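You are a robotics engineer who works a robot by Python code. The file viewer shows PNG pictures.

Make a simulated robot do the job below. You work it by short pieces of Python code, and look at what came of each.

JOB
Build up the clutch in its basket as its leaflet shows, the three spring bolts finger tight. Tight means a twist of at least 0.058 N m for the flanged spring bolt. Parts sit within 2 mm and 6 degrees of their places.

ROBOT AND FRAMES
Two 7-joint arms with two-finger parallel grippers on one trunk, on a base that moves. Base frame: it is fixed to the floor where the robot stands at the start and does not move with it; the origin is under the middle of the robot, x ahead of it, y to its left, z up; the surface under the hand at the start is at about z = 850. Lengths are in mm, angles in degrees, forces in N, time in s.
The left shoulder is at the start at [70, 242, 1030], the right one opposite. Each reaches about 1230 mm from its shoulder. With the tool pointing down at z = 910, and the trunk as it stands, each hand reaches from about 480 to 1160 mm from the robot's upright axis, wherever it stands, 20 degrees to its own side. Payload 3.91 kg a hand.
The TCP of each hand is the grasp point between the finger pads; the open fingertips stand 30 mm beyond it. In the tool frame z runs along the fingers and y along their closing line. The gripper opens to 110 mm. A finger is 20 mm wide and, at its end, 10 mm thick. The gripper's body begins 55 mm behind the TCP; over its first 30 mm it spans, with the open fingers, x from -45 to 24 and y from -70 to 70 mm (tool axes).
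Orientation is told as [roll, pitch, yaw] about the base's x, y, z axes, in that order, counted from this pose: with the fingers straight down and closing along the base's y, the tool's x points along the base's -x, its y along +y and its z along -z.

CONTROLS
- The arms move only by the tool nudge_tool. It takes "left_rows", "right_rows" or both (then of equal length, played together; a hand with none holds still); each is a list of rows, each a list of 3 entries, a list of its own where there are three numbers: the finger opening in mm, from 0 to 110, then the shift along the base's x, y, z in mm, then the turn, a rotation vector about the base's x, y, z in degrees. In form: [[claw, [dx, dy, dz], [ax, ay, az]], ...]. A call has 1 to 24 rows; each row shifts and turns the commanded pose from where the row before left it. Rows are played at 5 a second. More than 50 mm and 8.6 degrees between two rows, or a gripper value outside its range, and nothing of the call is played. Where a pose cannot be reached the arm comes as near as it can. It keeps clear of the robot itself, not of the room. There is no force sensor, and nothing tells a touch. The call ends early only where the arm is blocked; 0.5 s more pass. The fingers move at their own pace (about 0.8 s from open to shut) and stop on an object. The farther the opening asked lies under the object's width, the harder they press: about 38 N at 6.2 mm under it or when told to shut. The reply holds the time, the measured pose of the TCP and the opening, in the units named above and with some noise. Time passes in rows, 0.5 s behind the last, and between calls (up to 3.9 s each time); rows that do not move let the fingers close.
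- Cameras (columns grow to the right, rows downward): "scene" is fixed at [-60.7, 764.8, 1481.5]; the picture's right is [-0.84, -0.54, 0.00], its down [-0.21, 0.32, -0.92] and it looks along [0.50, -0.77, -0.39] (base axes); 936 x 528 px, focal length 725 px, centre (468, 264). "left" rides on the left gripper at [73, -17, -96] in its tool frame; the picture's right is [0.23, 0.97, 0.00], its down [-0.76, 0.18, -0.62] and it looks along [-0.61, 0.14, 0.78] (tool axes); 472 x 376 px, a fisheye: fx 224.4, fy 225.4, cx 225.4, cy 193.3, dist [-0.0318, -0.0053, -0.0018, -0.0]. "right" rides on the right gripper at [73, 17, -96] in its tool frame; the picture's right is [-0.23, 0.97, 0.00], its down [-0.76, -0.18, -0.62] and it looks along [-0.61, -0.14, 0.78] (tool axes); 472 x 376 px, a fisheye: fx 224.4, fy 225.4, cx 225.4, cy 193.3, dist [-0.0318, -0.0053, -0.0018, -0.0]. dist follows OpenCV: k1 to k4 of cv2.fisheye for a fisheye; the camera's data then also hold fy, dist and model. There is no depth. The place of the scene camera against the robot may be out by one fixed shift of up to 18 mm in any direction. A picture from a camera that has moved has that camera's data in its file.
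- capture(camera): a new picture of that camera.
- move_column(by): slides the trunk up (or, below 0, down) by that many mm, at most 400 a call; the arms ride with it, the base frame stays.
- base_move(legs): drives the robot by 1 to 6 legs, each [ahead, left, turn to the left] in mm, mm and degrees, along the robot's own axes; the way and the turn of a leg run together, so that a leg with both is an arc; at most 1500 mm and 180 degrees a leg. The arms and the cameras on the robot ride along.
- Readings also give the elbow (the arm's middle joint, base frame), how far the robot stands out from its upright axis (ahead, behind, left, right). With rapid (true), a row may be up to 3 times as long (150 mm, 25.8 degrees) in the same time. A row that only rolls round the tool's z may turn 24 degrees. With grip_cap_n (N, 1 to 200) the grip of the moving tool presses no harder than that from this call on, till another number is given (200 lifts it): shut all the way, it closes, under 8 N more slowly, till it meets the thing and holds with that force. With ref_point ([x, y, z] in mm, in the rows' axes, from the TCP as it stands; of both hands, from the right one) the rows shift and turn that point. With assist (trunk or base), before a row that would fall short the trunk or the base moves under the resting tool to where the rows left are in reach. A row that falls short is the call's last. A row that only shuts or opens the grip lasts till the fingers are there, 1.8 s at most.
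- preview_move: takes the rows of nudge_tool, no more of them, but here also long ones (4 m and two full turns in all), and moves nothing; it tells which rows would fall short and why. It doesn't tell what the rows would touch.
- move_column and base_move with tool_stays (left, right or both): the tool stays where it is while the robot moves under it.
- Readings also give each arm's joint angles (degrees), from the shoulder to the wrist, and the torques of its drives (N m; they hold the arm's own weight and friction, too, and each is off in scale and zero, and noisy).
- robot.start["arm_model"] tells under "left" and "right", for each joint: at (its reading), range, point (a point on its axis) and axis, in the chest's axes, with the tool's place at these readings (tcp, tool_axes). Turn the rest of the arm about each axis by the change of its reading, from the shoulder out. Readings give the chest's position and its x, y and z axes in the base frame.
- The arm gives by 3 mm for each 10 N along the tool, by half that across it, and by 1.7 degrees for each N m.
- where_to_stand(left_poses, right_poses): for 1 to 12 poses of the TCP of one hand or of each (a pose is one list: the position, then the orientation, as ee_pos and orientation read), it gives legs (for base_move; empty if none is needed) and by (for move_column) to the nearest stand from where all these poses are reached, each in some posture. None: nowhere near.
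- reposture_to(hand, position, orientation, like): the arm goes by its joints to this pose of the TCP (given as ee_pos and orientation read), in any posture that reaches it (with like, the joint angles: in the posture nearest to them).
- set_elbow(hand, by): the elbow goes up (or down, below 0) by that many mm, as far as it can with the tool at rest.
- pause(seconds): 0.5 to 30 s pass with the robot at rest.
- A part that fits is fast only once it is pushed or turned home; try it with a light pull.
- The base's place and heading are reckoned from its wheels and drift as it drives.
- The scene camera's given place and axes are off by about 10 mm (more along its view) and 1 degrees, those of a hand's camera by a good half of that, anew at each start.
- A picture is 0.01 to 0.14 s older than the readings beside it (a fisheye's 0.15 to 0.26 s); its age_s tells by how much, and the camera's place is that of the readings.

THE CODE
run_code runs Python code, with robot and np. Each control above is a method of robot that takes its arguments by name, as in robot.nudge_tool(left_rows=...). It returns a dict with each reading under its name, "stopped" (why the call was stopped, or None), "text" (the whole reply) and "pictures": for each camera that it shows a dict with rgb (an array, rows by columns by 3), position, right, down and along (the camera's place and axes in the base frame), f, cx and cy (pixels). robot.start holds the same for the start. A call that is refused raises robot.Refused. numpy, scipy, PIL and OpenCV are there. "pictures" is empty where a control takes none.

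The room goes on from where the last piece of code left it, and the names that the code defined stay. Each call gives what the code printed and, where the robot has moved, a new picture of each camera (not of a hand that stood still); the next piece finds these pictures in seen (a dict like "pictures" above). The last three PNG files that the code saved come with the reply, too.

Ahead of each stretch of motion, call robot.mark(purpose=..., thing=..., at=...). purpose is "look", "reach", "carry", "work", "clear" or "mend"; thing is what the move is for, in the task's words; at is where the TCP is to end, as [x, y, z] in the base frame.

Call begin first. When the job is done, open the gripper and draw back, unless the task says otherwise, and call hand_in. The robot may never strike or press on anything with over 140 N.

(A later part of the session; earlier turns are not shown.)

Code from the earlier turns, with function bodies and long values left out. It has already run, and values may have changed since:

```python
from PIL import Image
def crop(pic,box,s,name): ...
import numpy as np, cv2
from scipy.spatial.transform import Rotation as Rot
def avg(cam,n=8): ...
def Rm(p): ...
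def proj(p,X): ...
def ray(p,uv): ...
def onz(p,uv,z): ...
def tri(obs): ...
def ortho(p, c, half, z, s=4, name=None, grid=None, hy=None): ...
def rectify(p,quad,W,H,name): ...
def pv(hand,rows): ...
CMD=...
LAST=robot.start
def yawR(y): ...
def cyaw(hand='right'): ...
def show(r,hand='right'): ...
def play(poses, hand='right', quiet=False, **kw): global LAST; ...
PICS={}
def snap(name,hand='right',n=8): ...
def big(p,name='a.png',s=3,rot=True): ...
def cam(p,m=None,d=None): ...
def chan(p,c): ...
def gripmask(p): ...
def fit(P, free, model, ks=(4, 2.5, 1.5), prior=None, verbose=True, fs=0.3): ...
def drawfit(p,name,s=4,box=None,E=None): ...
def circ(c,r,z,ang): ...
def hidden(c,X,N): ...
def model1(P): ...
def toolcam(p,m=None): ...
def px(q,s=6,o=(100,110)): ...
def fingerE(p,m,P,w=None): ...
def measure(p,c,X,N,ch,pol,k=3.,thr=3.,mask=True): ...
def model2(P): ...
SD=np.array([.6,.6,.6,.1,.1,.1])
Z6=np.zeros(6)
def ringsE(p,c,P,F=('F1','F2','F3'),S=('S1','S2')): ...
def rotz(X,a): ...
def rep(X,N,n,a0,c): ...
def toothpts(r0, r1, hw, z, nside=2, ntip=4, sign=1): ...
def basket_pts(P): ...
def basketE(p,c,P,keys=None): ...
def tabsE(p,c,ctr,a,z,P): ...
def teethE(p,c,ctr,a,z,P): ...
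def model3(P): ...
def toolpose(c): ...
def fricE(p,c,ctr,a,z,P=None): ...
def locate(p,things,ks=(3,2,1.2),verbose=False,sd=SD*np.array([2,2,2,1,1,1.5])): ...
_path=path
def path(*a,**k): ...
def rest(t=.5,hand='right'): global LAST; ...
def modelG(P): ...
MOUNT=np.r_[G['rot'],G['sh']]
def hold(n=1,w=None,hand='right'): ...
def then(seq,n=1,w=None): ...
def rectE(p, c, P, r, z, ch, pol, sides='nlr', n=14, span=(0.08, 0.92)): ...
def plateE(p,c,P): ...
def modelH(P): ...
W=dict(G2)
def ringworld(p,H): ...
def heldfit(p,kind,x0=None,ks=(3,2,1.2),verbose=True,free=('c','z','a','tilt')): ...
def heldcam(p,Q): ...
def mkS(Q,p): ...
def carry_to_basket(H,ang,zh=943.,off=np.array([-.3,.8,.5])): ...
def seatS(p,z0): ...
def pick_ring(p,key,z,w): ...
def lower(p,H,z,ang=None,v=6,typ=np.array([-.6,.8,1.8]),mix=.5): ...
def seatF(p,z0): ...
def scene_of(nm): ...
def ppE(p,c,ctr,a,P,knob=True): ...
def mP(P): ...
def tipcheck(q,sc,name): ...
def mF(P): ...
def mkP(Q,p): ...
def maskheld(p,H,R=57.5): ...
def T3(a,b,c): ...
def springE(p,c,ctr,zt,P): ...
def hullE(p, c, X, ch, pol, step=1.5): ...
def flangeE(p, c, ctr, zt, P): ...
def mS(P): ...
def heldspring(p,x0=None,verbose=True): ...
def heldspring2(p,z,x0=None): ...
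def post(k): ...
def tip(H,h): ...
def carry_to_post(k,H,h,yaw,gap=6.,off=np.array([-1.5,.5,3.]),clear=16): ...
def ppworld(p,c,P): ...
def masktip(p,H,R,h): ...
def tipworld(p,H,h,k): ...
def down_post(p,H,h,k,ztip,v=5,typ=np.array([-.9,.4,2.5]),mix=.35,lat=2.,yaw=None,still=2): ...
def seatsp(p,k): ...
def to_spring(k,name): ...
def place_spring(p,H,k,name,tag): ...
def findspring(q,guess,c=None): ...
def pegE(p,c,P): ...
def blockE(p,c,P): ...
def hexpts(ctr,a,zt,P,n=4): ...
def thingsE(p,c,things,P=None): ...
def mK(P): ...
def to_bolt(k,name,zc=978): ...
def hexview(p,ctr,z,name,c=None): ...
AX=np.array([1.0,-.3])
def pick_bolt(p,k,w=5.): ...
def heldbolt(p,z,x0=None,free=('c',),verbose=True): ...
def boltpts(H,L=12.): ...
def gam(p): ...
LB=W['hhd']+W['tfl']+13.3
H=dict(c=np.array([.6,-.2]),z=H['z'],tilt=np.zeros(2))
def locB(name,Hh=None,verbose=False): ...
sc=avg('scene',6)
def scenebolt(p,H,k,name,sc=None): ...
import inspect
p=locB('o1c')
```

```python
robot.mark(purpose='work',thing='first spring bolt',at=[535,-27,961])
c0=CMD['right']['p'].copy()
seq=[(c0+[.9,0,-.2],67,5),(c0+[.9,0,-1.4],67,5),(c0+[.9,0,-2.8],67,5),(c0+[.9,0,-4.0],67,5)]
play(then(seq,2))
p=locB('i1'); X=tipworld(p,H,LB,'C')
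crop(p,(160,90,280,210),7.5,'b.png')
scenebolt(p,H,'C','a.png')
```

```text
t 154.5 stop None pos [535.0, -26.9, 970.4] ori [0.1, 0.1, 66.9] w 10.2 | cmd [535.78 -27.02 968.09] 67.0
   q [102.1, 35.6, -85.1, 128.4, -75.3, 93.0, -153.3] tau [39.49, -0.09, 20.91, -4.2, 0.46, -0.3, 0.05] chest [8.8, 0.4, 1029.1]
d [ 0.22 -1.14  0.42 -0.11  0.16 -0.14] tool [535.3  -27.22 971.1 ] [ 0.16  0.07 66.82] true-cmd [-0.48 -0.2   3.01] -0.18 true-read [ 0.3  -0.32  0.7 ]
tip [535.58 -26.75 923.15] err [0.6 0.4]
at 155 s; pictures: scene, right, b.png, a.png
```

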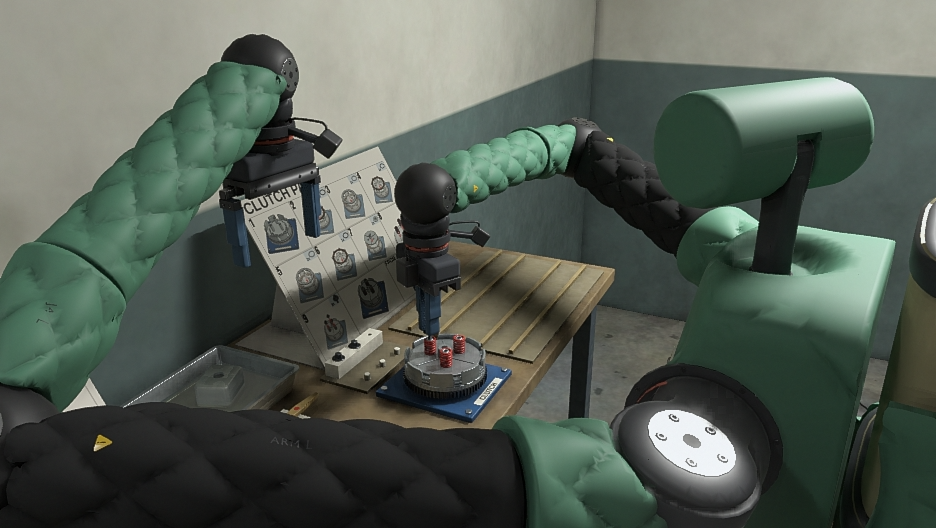

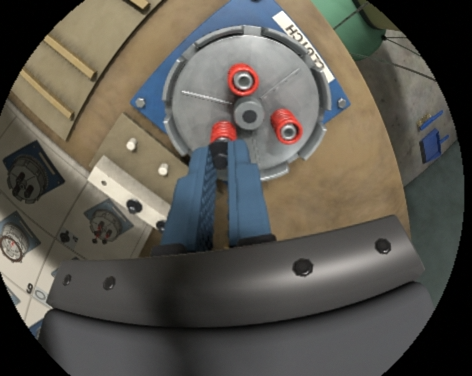

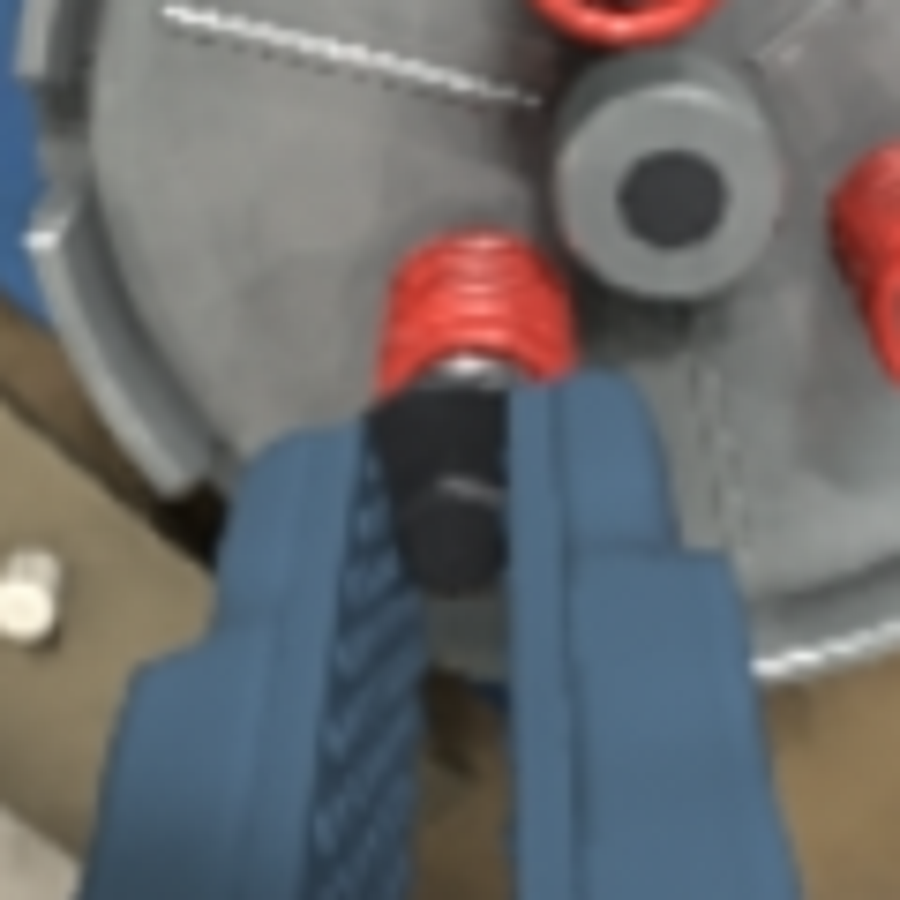

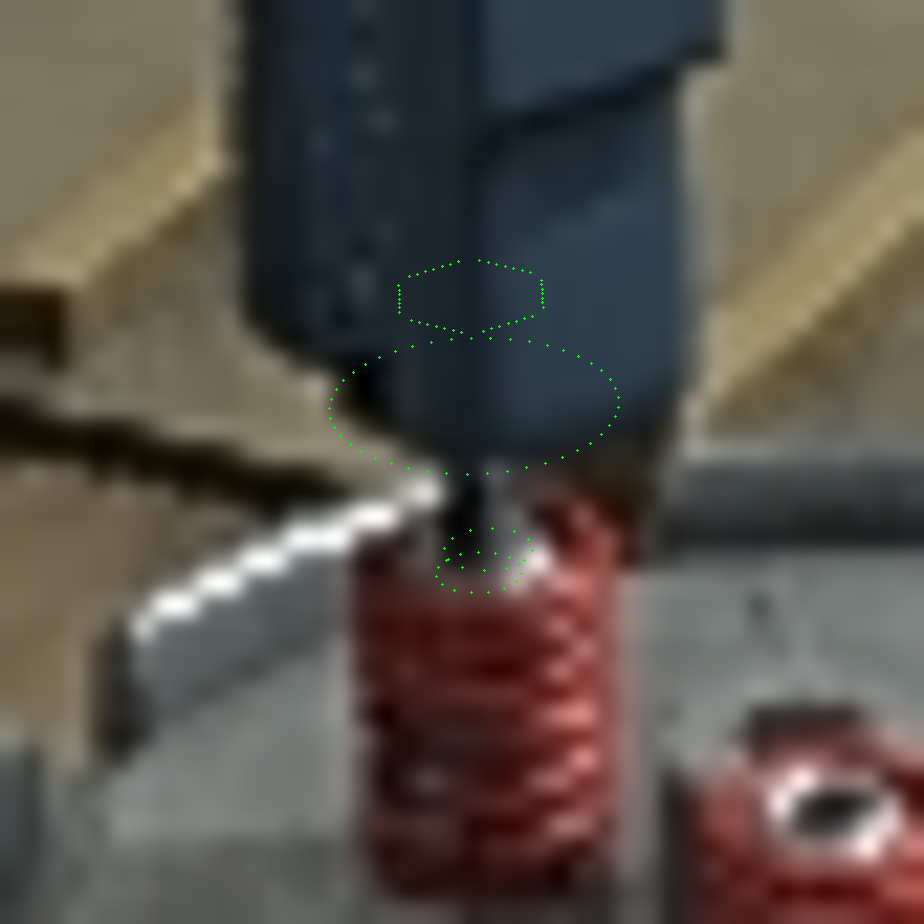

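```python
def side(ps,box,s,name,g=.6):
    ims=[]
    for q in ps:
        im=np.clip(q['rgbf'] if q['rgbf'].max()>2 else q['rgbf']*255,0,255)[box[1]:box[3],box[0]:box[2]].astype(np.float32)
        im=cv2.resize(im,None,fx=s,fy=s,interpolation=cv2.INTER_CUBIC)
        ims.append(np.clip((np.clip(im,0,255)/255.)**g*330,0,255).astype(np.uint8))
    Image.fromarray(np.concatenate(ims,1)).save(name)
side([PICS['o1c'],PICS['i1']],(200,128,244,178),12,'a.png')
def prof(q,x0=219,x1=224,y0=136,y1=174): return np.round(q['rgbf'][y0:y1,x0:x1].mean((1,2)),0).astype(int)
print(prof(PICS['o1c'])); print(prof(PICS['i1']))
```

```text
[ 92 136 202 161 100  69  46  40  41  41  40  40  39  38  39  39  42  61
  87  82  61  45  42  42  41  41  42  42  41  40  40  40  41  48  58  59
  59  59]
[ 94 119 180 150 100  72  48  41  42  42  42  41  41  40  40  41  43  61
  89  85  64  47  43  44  43  43  43  44  42  42  42  41  43  52  66  67
  66  65]
at 155 s; pictures: a.png
```

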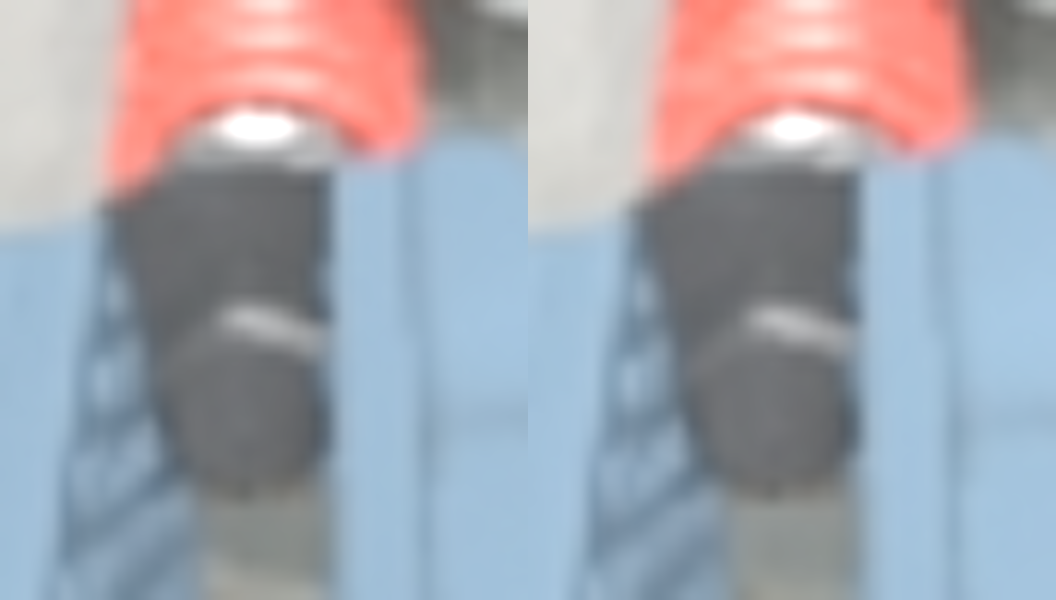

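```python
c0=CMD['right']['p'].copy()
seq=[(c0+[-.3,-.2,-1.2],67,5),(c0+[-.4,-.25,-2.4],67,5),(c0+[-.4,-.25,-3.5],67,5)]
play(then(seq,2))
p=locB('i2'); X=tipworld(p,H,LB,'C')
side([PICS['i1'],PICS['i2']],(200,128,244,178),12,'b.png'); print(prof(PICS['i2']))
scenebolt(p,H,'C','a.png')
```

```text
t 155.6 stop None pos [534.2, -26.4, 967.8] ori [-0.1, -0.2, 66.9] w 10.2 | cmd [535.38 -27.27 964.59] 67.0
   q [101.8, 35.6, -85.3, 128.7, -75.8, 92.8, -153.1] tau [39.67, -1.11, 18.41, -1.42, 0.56, 0.13, -0.06] chest [9.0, 0.6, 1029.1]
d [ 0.38  0.16 -0.31 -0.08  0.2  -0.09] tool [534.8  -27.39 966.87] [ 0.12 -0.08 66.84] true-cmd [-0.58 -0.12  2.28] -0.16 true-read [ 0.6  -0.99 -0.93]
tip [535.16 -26.81 918.92] err [0.18 0.34]
[117 133 121 110  96  74  48  40  41  42  41  41  40  40  40  41  43  62
  88  83  62  46  43  43  43  43  43  43  42  41  41  42  39  37  39  45
  51  54]
at 156 s; pictures: scene, right, b.png, a.png
```

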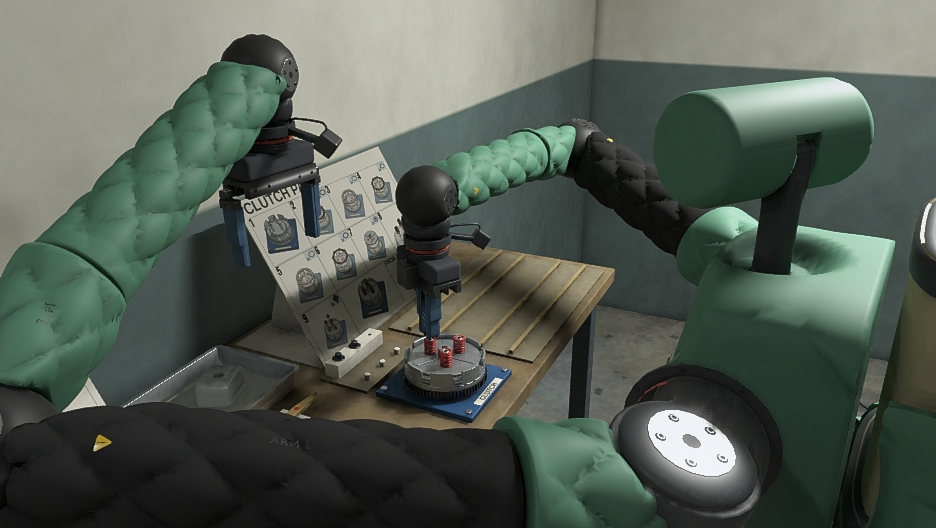

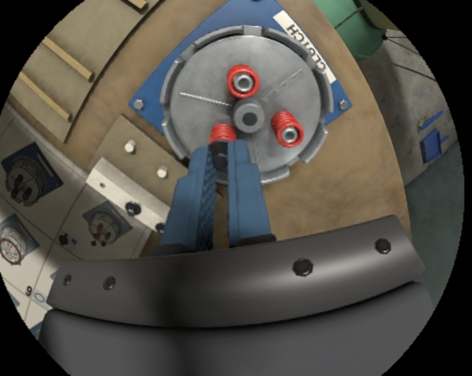

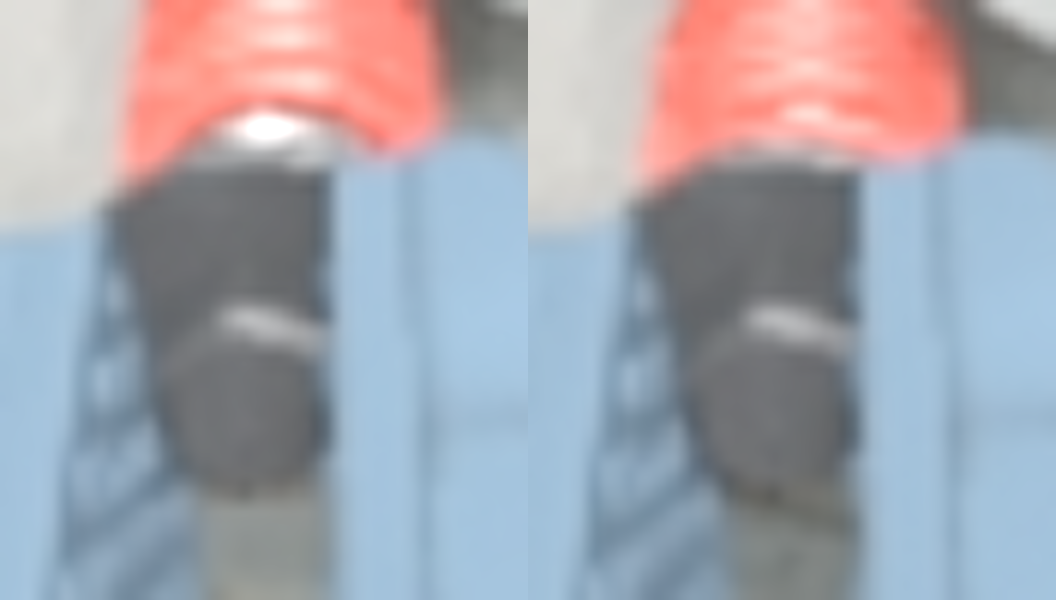

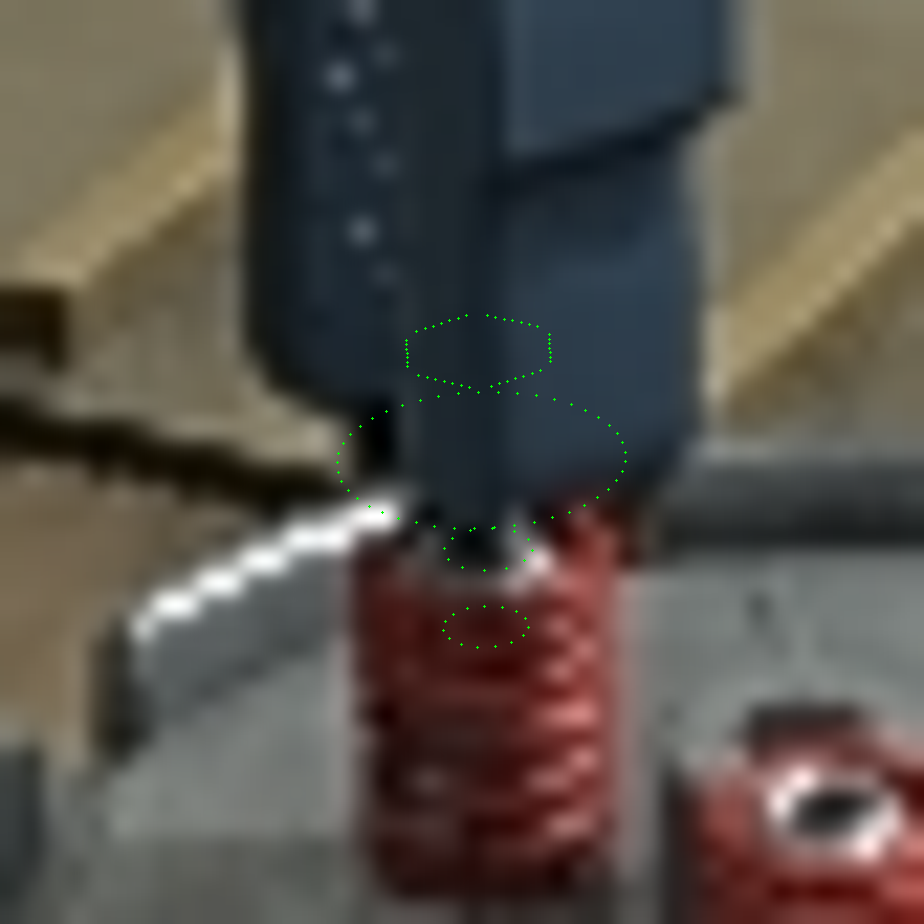

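```python
c0=CMD['right']['p'].copy()
seq=[(c0+[-.05,-.1,-1.4],67,5),(c0+[-.1,-.2,-2.8],67,5),(c0+[-.1,-.2,-4.],67,5),(c0+[-.1,-.2,-5.],67,5)]
play(then(seq,2))
p=locB('i3'); X=tipworld(p,H,LB,'C')
side([PICS['i2'],PICS['i3']],(200,128,244,178),12,'b.png'); print(prof(PICS['i3']))
scenebolt(p,H,'C','a.png')
```

```text
t 156.9 stop None pos [535.2, -26.4, 964.4] ori [-0.1, -0.2, 66.9] w 10.2 | cmd [535.28 -27.47 959.59] 67.0
   q [101.5, 35.7, -85.4, 128.8, -76.2, 92.6, -153.2] tau [37.39, 0.53, 16.86, -2.14, 0.56, 0.72, 0.13] chest [9.7, 2.0, 1029.3]
d [-0.01 -1.13 -0.28 -0.07  0.16 -0.11] tool [535.19 -27.38 963.76] [ 0.16 -0.13 66.84] true-cmd [-0.1   0.1   4.17] -0.16 true-read [-0.01 -0.98 -0.64]
tip [535.53 -26.75 915.81] err [0.54 0.41]
[136 119 121 114 108  98  54  37  39  39  39  39  38  37  37  39  41  54
  75  80  63  46  41  41  41  41  41  41  40  39  39  39  39  40  41  38
  38  40]
at 157 s; pictures: scene, right, b.png, a.png
```

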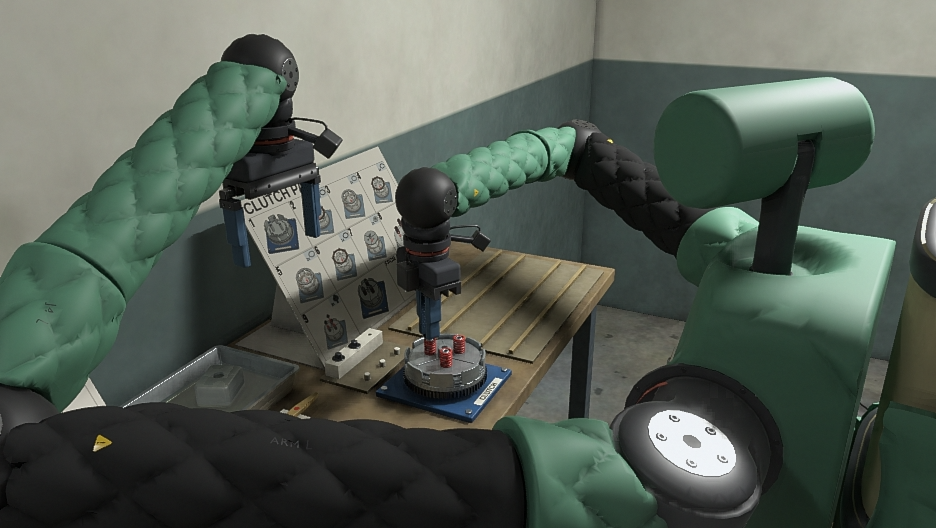

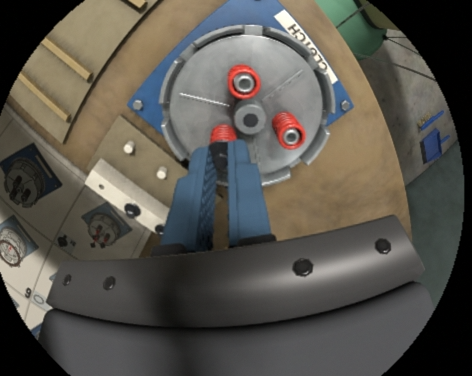

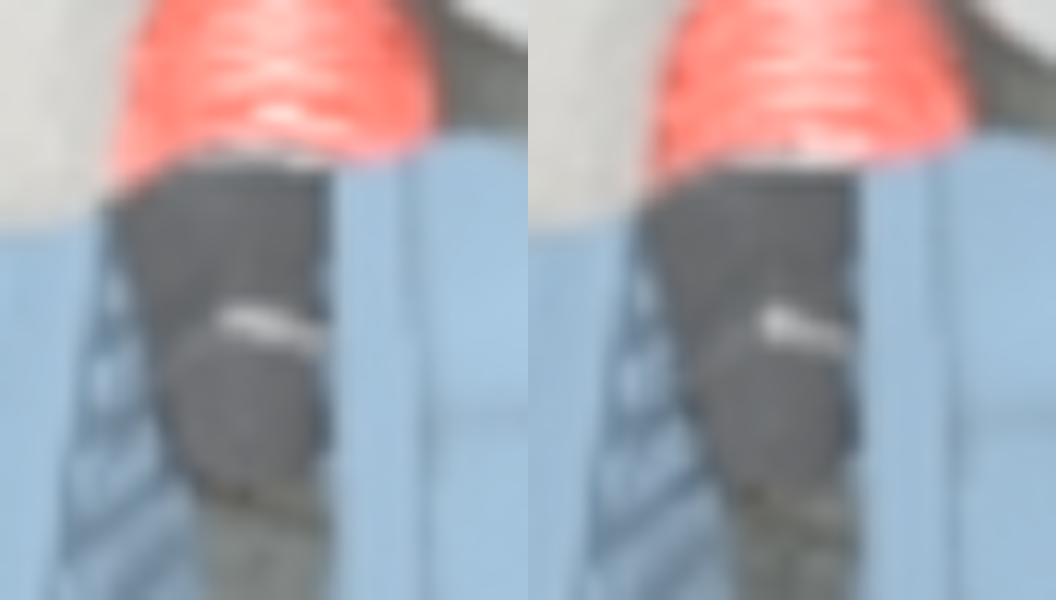

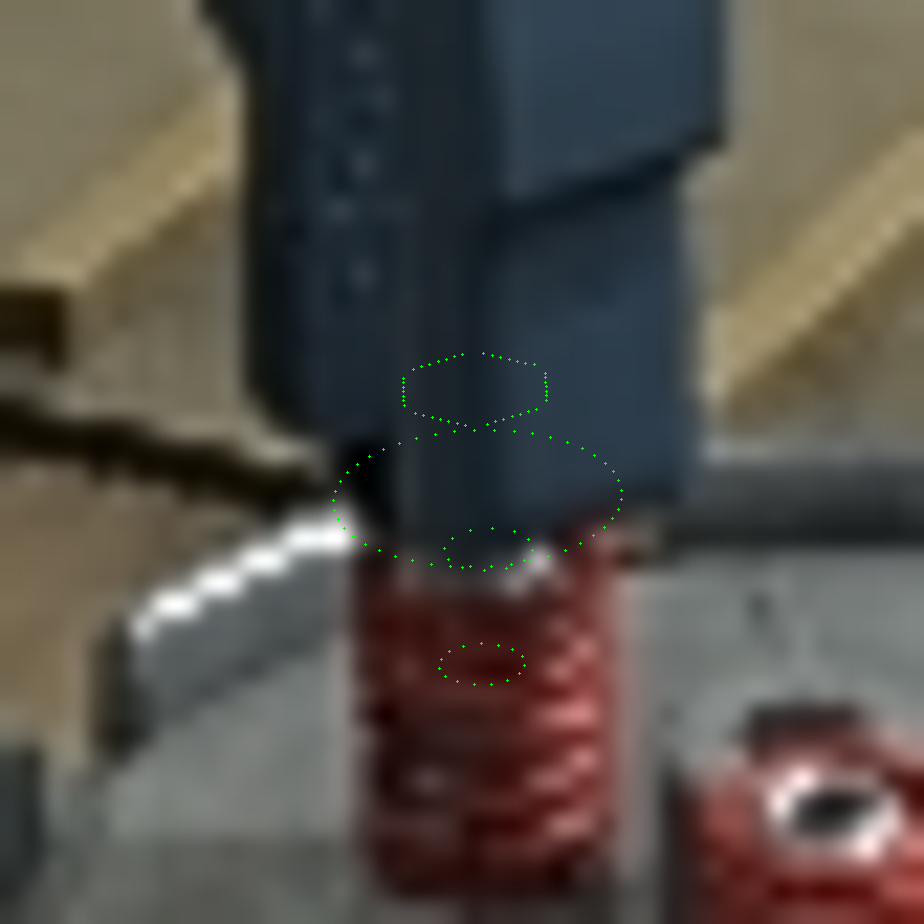

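```python
def roll(dy,w=None,dz=0.,dxy=(0,0),mx=23.5):
    c=CMD['right']; n=int(np.ceil(abs(dy)/mx+.9)) if abs(dy)>2*mx else int(np.ceil(abs(dy)/mx))
    wt=np.ones(n)
    if abs(dy)>2*mx: wt[0]=wt[-1]=.55
    s=np.cumsum(wt)/wt.sum(); w=c['w'] if w is None else w
    return [(c['p']+np.r_[dxy,dz]*t,cyaw()+dy*t,w) for t in s]
seq=roll(-300); print([round(s[1],1) for s in seq])
play(then(seq,2))
p=snap('s1'); print(LAST['text'])
```

```text
[np.float64(54.4), np.float64(31.5), np.float64(8.6), np.float64(-14.3), np.float64(-37.2), np.float64(-60.1), np.float64(-83.0), np.float64(-105.9), np.float64(-128.8), np.float64(-151.7), np.float64(-174.6), np.float64(-197.5), np.float64(-220.4), np.float64(-233.0)]
t 160.3 stop None pos [533.4, -27.1, 963.0] ori [0.2, -0.4, 126.7] w 10.2 | cmd [535.28 -27.47 959.59] -233.0
   q [128.9, 31.6, -114.5, 128.6, -64.5, 69.2, 138.5] tau [32.4, -2.45, 13.32, -6.88, -0.54, 0.35, 0.01] chest [8.0, 0.6, 1030.2]
clock: 160.3
left_ee_pos: [616.5, 180.3, 1156.8]
left_orientation: [0.0, 0.1, 0.0]
left_width: 109.7
left_joint angles: [104.9, 46.1, -69.9, 114.2, 113.3, -112.8, 74.7]
left_joint torques: [54.56, -3.27, 12.54, -4.23, 0.02, 0.03, 0.69]
left_elbow: [453.8, 609.1, 1143.0]
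right_ee_pos: [533.4, -27.1, 963.0]
right_orientation: [0.2, -0.4, 126.7]
right_width: 10.2
right_joint angles: [128.9, 31.6, -114.5, 128.6, -64.5, 69.2, 138.5]
right_joint torques: [32.4, -2.45, 13.32, -6.88, -0.54, 0.35, 0.01]
right_elbow: [453.3, -500.4, 1319.1]
right joints allow a turn about the tool's z of: [60.0, -320.0]
trunk travel left (down, up): [-476.0, 464.0]
robot x, y, heading: [2.1, -2.4, 0.1]
stands out: [672.0, 270.0, 699.0, 585.0]
chest position: [8.0, 0.6, 1030.2]
chest axes: [[1.0, 0.0001, -0.0082], [-0.0001, 1.0, -0.0014], [0.0082, 0.0014, 1.0]]
at 160 s; pictures: scene, right
```

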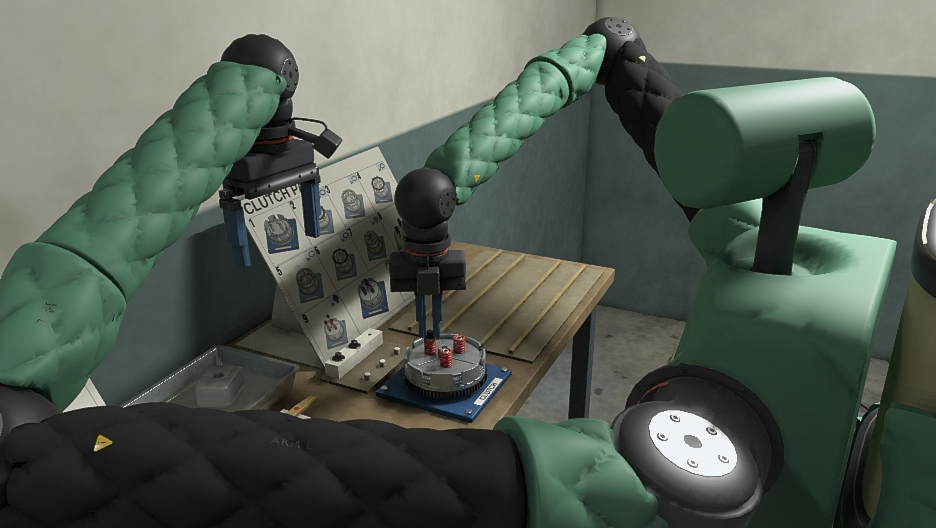

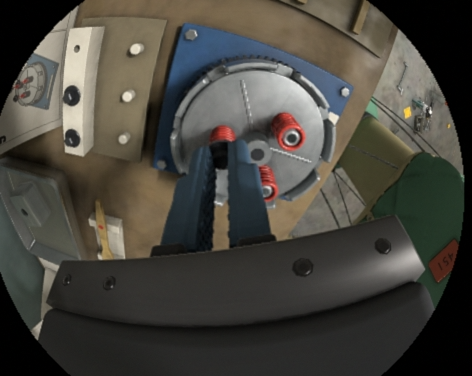

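```python
p=locB('s1'); X=tipworld(p,H,LB,'C')
side([PICS['i3'],PICS['s1']],(200,128,244,178),12,'b.png'); print(prof(PICS['s1']))
scenebolt(p,H,'C','a.png')
drawfit(p,'c.png',3,(130,20,360,240))
```

```text
d [-1.24  0.94  0.81 -1.03 -1.25 -0.06] tool [533.38 -26.06 962.98] [ -0.22   1.11 126.62] true-cmd [-1.9   1.41  3.39] 359.62 true-read [-0.02  1.04 -0.02]
tip [533.89 -26.1  915.02] err [-1.09  1.06]
[ 88  86  87  78  66  52  27  18  18  16  15  13  12  12  15  17  19  20
  18  16  12   8   8   8   8   9  10  10  11  11  11  11  23  59 106 117
 121 123]
at 160 s; pictures: b.png, a.png, c.png
```

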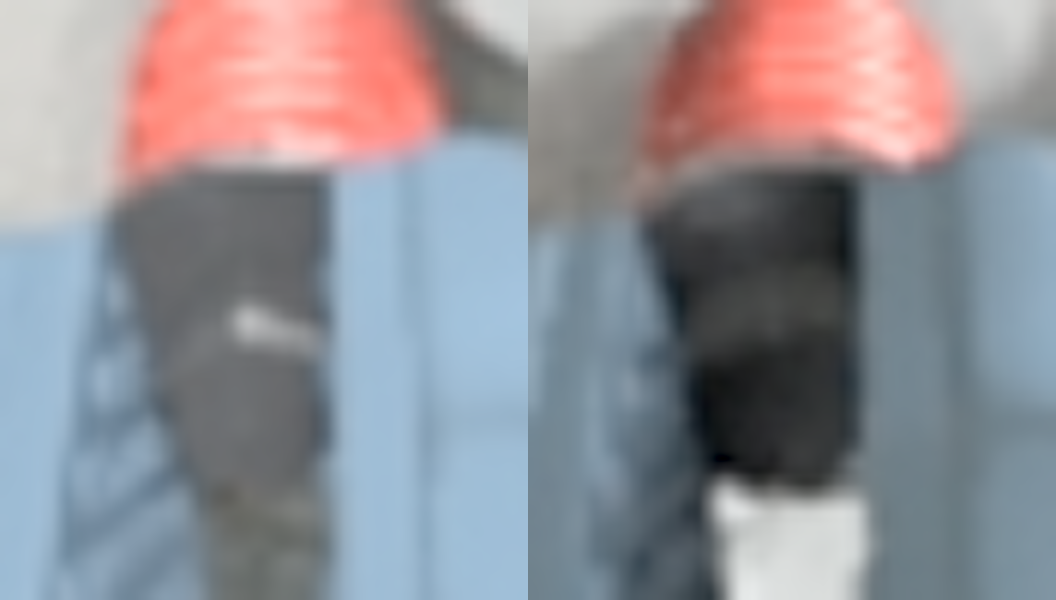

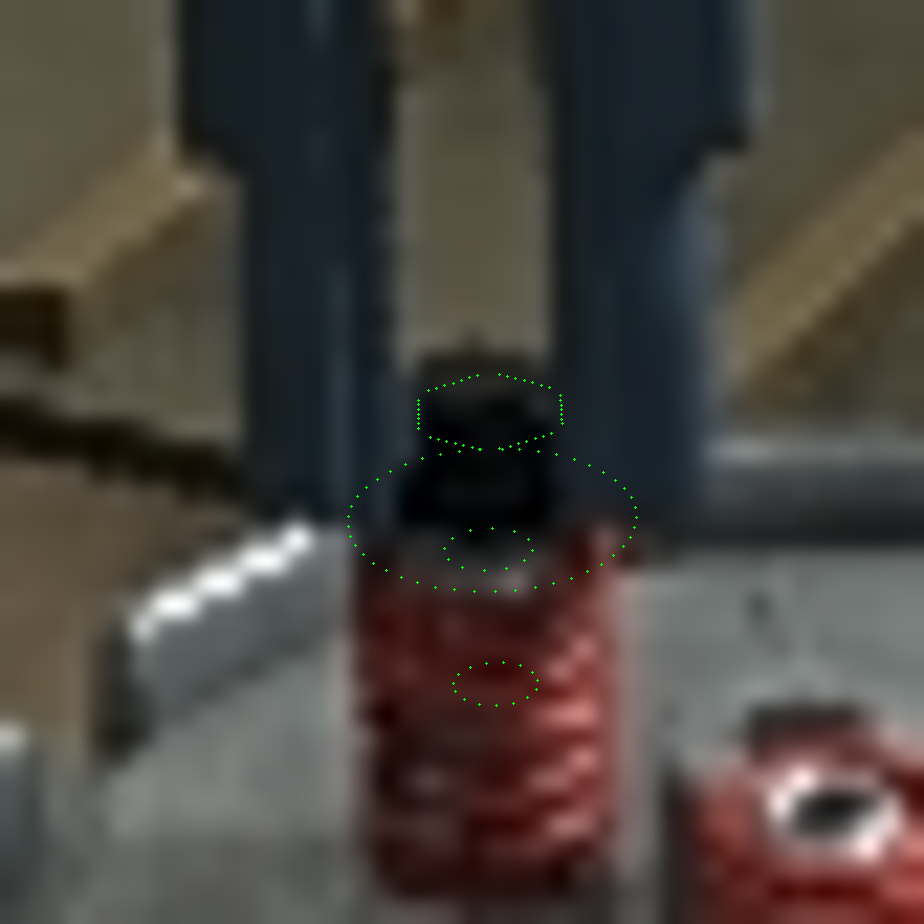

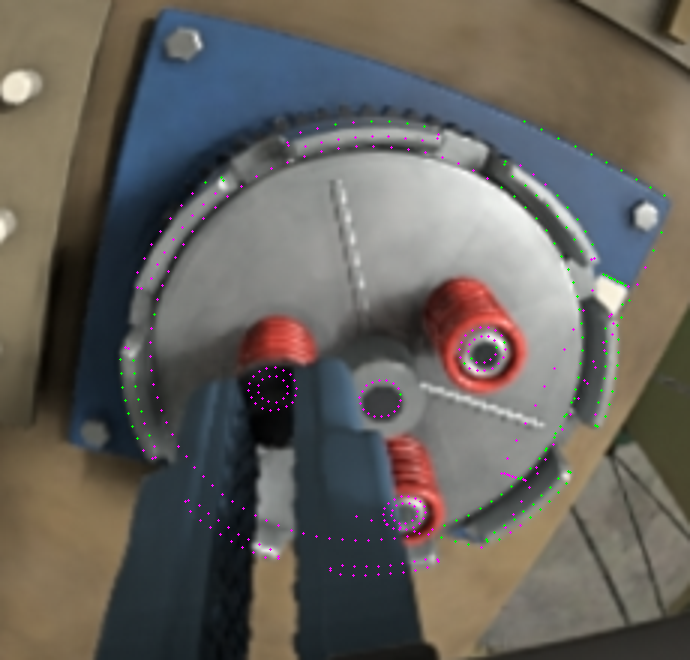

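```python
im=p['rgb'].copy(); im[p['gm']>0]//=3; Image.fromarray(im).resize((944,752)).save('a.png')
```

```text
at 160 s; pictures: a.png
```

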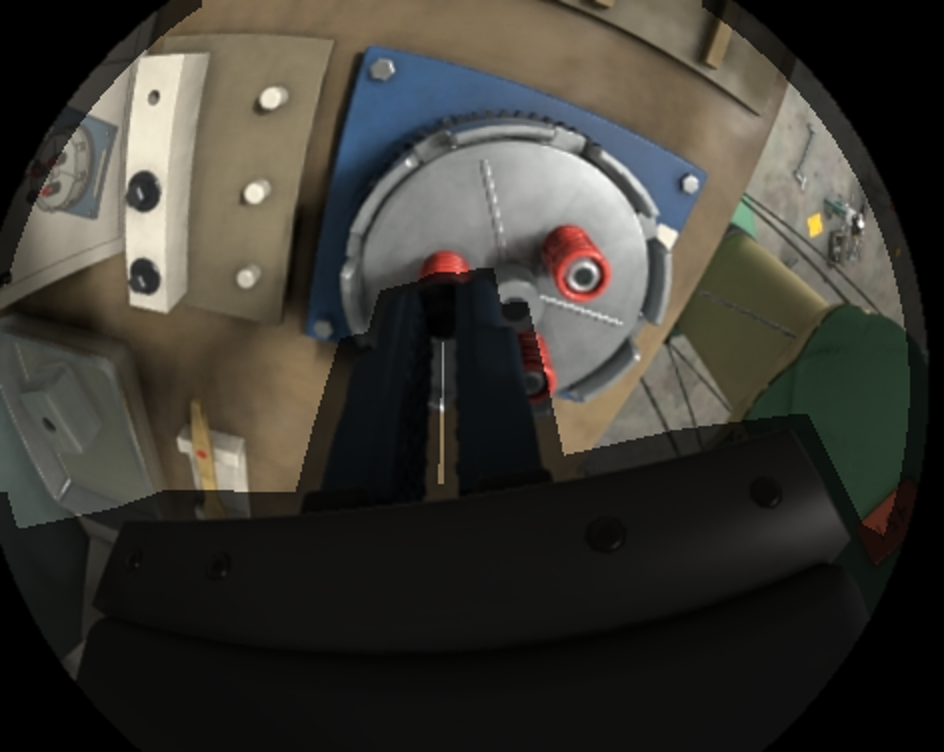

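```python
def occl(c,X,ctr,r,z0,z1):
    # ray from X to camera passes through cylinder
    o=np.zeros(len(X),bool)
    for z in np.linspace(z0,z1,10):
        t=(z-X[:,2])/(c['position'][2]-X[:,2]); Q=X+t[:,None]*(c['position']-X)
        o|=(t>0)&(np.hypot(Q[:,0]-ctr[0],Q[:,1]-ctr[1])<r)
    return o
def springocc(c,X):
    o=np.zeros(len(X),bool)
    for k in 'ABC': o|=occl(c,X,post(k),11.5,900,935)
    return o
DONE=[]
def genE(p,c,P=None):
    P=P or W; E=[]
    X,N=rectE(p,c,P,P['lab'],P['zb'],0,0,'nlrf',10); E.append((p,c,X,N,'gray',-1,~occl(c,X,P['B'],68,860,908)))
    X,N=rectE(p,c,P,P['pl'],P['zb'],0,0,'nlrf',24,(.04,.96)); E.append((p,c,X,N,'bluelin',-1,hidden(c,X,N)&~occl(c,X,P['B'],69,860,908)))
    b=basket_pts(P)
    for k in ('wo','wi','ws'):
        X,N=b[k]; E.append((p,c,X,N,'gray',0,~springocc(c,X)&(hidden(c,X,N) if k!='ws' else True)))
    for k in ('pi','po'):
        X,N=b[k]; ok=np.ones(len(X),bool)
        for q in DONE: ok&=np.linalg.norm(X[:,:2]-post(q),axis=1)>8
        E.append((p,c,X,N,'gray',-1,ok))
    e=ppE(p,c,P['PPc'],7.,dict(P,zP=P['zPc'],zK=P['zPc']+15.8))
    E.append(e[0][:6]+(e[0][6]&~springocc(c,e[0][2]),)); E.append(e[2]+(~springocc(c,e[2][2]),))
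    for e in pegE(p,c,P)+blockE(p,c,P): E.append(e+(~occl(c,e[2],P['B'],68,860,908),))
    return E
def locG(p,Hh=None,verbose=False,sd=SD*np.array([2,2,2,1,1,1.5]),ks=(4,2.5,1.5,1.2)):
    p.pop('gm',None)
    masktip(p,dict(c=AX,z=-33.,tilt=[0,0]),10.5,3)
    Q=fit(dict(d=np.zeros(6)),['d'],lambda Q:genE(p,cam(p,MOUNT,Q['d'])),ks=ks,prior=lambda Q:Q['d']/sd,verbose=verbose)
    p['d']=Q['d']; p['c']=c=cam(p,MOUNT,Q['d']); pos,e,_=toolpose(c); p['tp']=pos; p['te']=e
    print('d',np.round(Q['d'],2),'tool',np.round(pos,2),np.round(e,2),'true-cmd',np.round(pos-p['cmd'],2),round((e[2]-p['cyaw']+180)%360-180,2),'true-read',np.round(pos-p['ee'],2))
    return p
for n in ['i2','i3','s1']:
    q=locG(PICS[n],verbose=True); tipworld(q,H,LB,'C')
p=PICS['s1']; drawfit(p,'c.png',3,(40,10,360,240)); scenebolt(p,H,'C','a.png')
```

```text
n 332 mad px 0.365
   d [-0.18 -0.51 -0.15  0.13 -0.05  0.06] +- [0.12 0.2  0.11 0.07 0.04 0.04]
d [-0.18 -0.51 -0.15  0.13 -0.05  0.06] tool [534.49 -27.63 967.42] [-3.000e-02 -3.700e-01  6.699e+01] true-cmd [-0.9  -0.36  2.83] -0.01 true-read [ 0.29 -1.23 -0.38]
tip [535.05 -26.88 919.47] err [0.06 0.28]
n 332 mad px 0.348
   d [-0.67 -1.85 -0.17  0.17 -0.13  0.07] +- [0.12 0.18 0.1  0.07 0.04 0.03]
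d [-0.67 -1.85 -0.17  0.17 -0.13  0.07] tool [534.82 -27.62 964.31] [-2.000e-02 -4.700e-01  6.701e+01] true-cmd [-0.47 -0.14  4.71] 0.01 true-read [-0.38 -1.22 -0.09]
tip [535.41 -26.79 916.36] err [0.42 0.37]
n 227 mad px 0.371
   d [-1.81  2.93  3.46 -1.46 -1.01 -0.09] +- [0.26 0.26 0.14 0.08 0.07 0.04]
d [-1.81  2.93  3.46 -1.46 -1.01 -0.09] tool [532.47 -24.72 965.26] [  0.23   1.31 126.59] true-cmd [-2.81  2.75  5.66] -0.41 true-read [-0.93  2.38  2.26]
tip [532.77 -25.12 917.3 ] err [-2.21  2.04]
at 160 s; pictures: c.png, a.png
```

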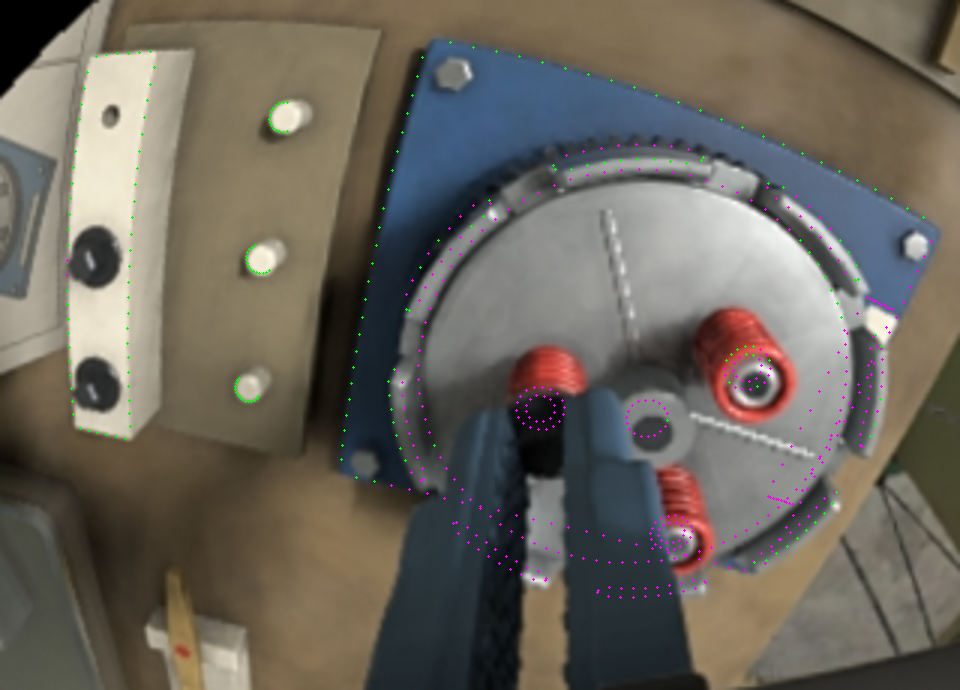

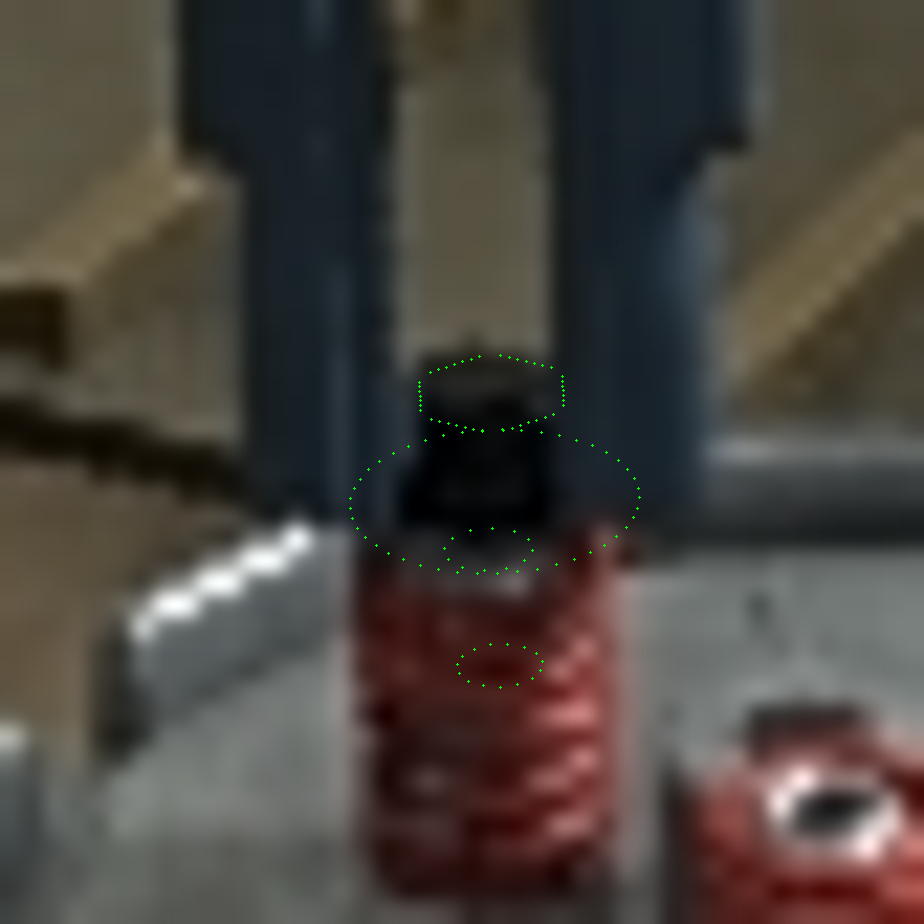

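```python
print([k for k in PICS.keys()][-30:])
sc=avg('scene',10); cs=cam(sc,Z6,W['ds'])
b=basket_pts(W); X,N=rectE(sc,cs,W,W['pl'],W['zb'],0,0,'nlrf',24,(.04,.96)); X2,_=rectE(sc,cs,W,W['lab'],W['zb'],0,0,'nlrf',10)
drawfit(sc,'a.png',6,(365,310,520,430),E=[(sc,cs,np.r_[X,X2,b['wo'][0],b['po'][0]])])
p=PICS['s1']
def basE(p,c):
    E=genE(p,c); return E[:9]
p.pop('gm',None); p['gm']=cv2.erode(gripmask(p),np.ones((5,5),np.uint8)); masktip(p,dict(c=AX,z=-33.,tilt=[0,0]),10.5,3)
for d0 in [np.zeros(6),np.array([-1.24,.94,.81,-1.03,-1.25,-.06])]:
    Q=fit(dict(d=d0),['d'],lambda Q:basE(p,cam(p,MOUNT,Q['d'])),ks=(5,3,2,1.2),prior=lambda Q:Q['d']/np.array([5,5,5,3,3,3.]))
    c=cam(p,MOUNT,Q['d']); print(toolpose(c)[:2])
drawfit(p,'c.png',3,(40,10,360,240))
c=cam(p,MOUNT); E=genE(p,c); drawfit(p,'b.png',3,(40,10,360,240),E=E)
```

```text
['j5', 'p1', 'g6', 'h6', 'i6', 'j6', 'k6', 'q1', 'u1', 'v1', 'w1', 'x1', 'q2', 'u2', 'v2', 'w2', 'x2', 'q3', 'u3', 'u3b', 'q3b', 'u3c', 'v3', 'w3', 'x3', 'm1', 'n1', 'o1', 'o1b', 'o1c']
n 132 mad px 0.291
   d [-3.84  0.8   2.91 -0.63 -1.75  0.55] +- [0.23 0.27 0.12 0.09 0.07 0.05]
(array([530.86358881, -25.85107423, 965.31385483]), array([ -0.85025087,   1.09213766, 127.22631131]))
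n 183 mad px 0.409
   d [ 3.42 -1.4  -1.46 -0.08  0.12  0.47] +- [0.33 0.32 0.15 0.11 0.1  0.08]
(array([535.35025823, -27.19353684, 962.34037703]), array([  0.31195412,  -0.46268245, 127.155993  ]))
at 160 s; pictures: a.png, c.png, b.png
```

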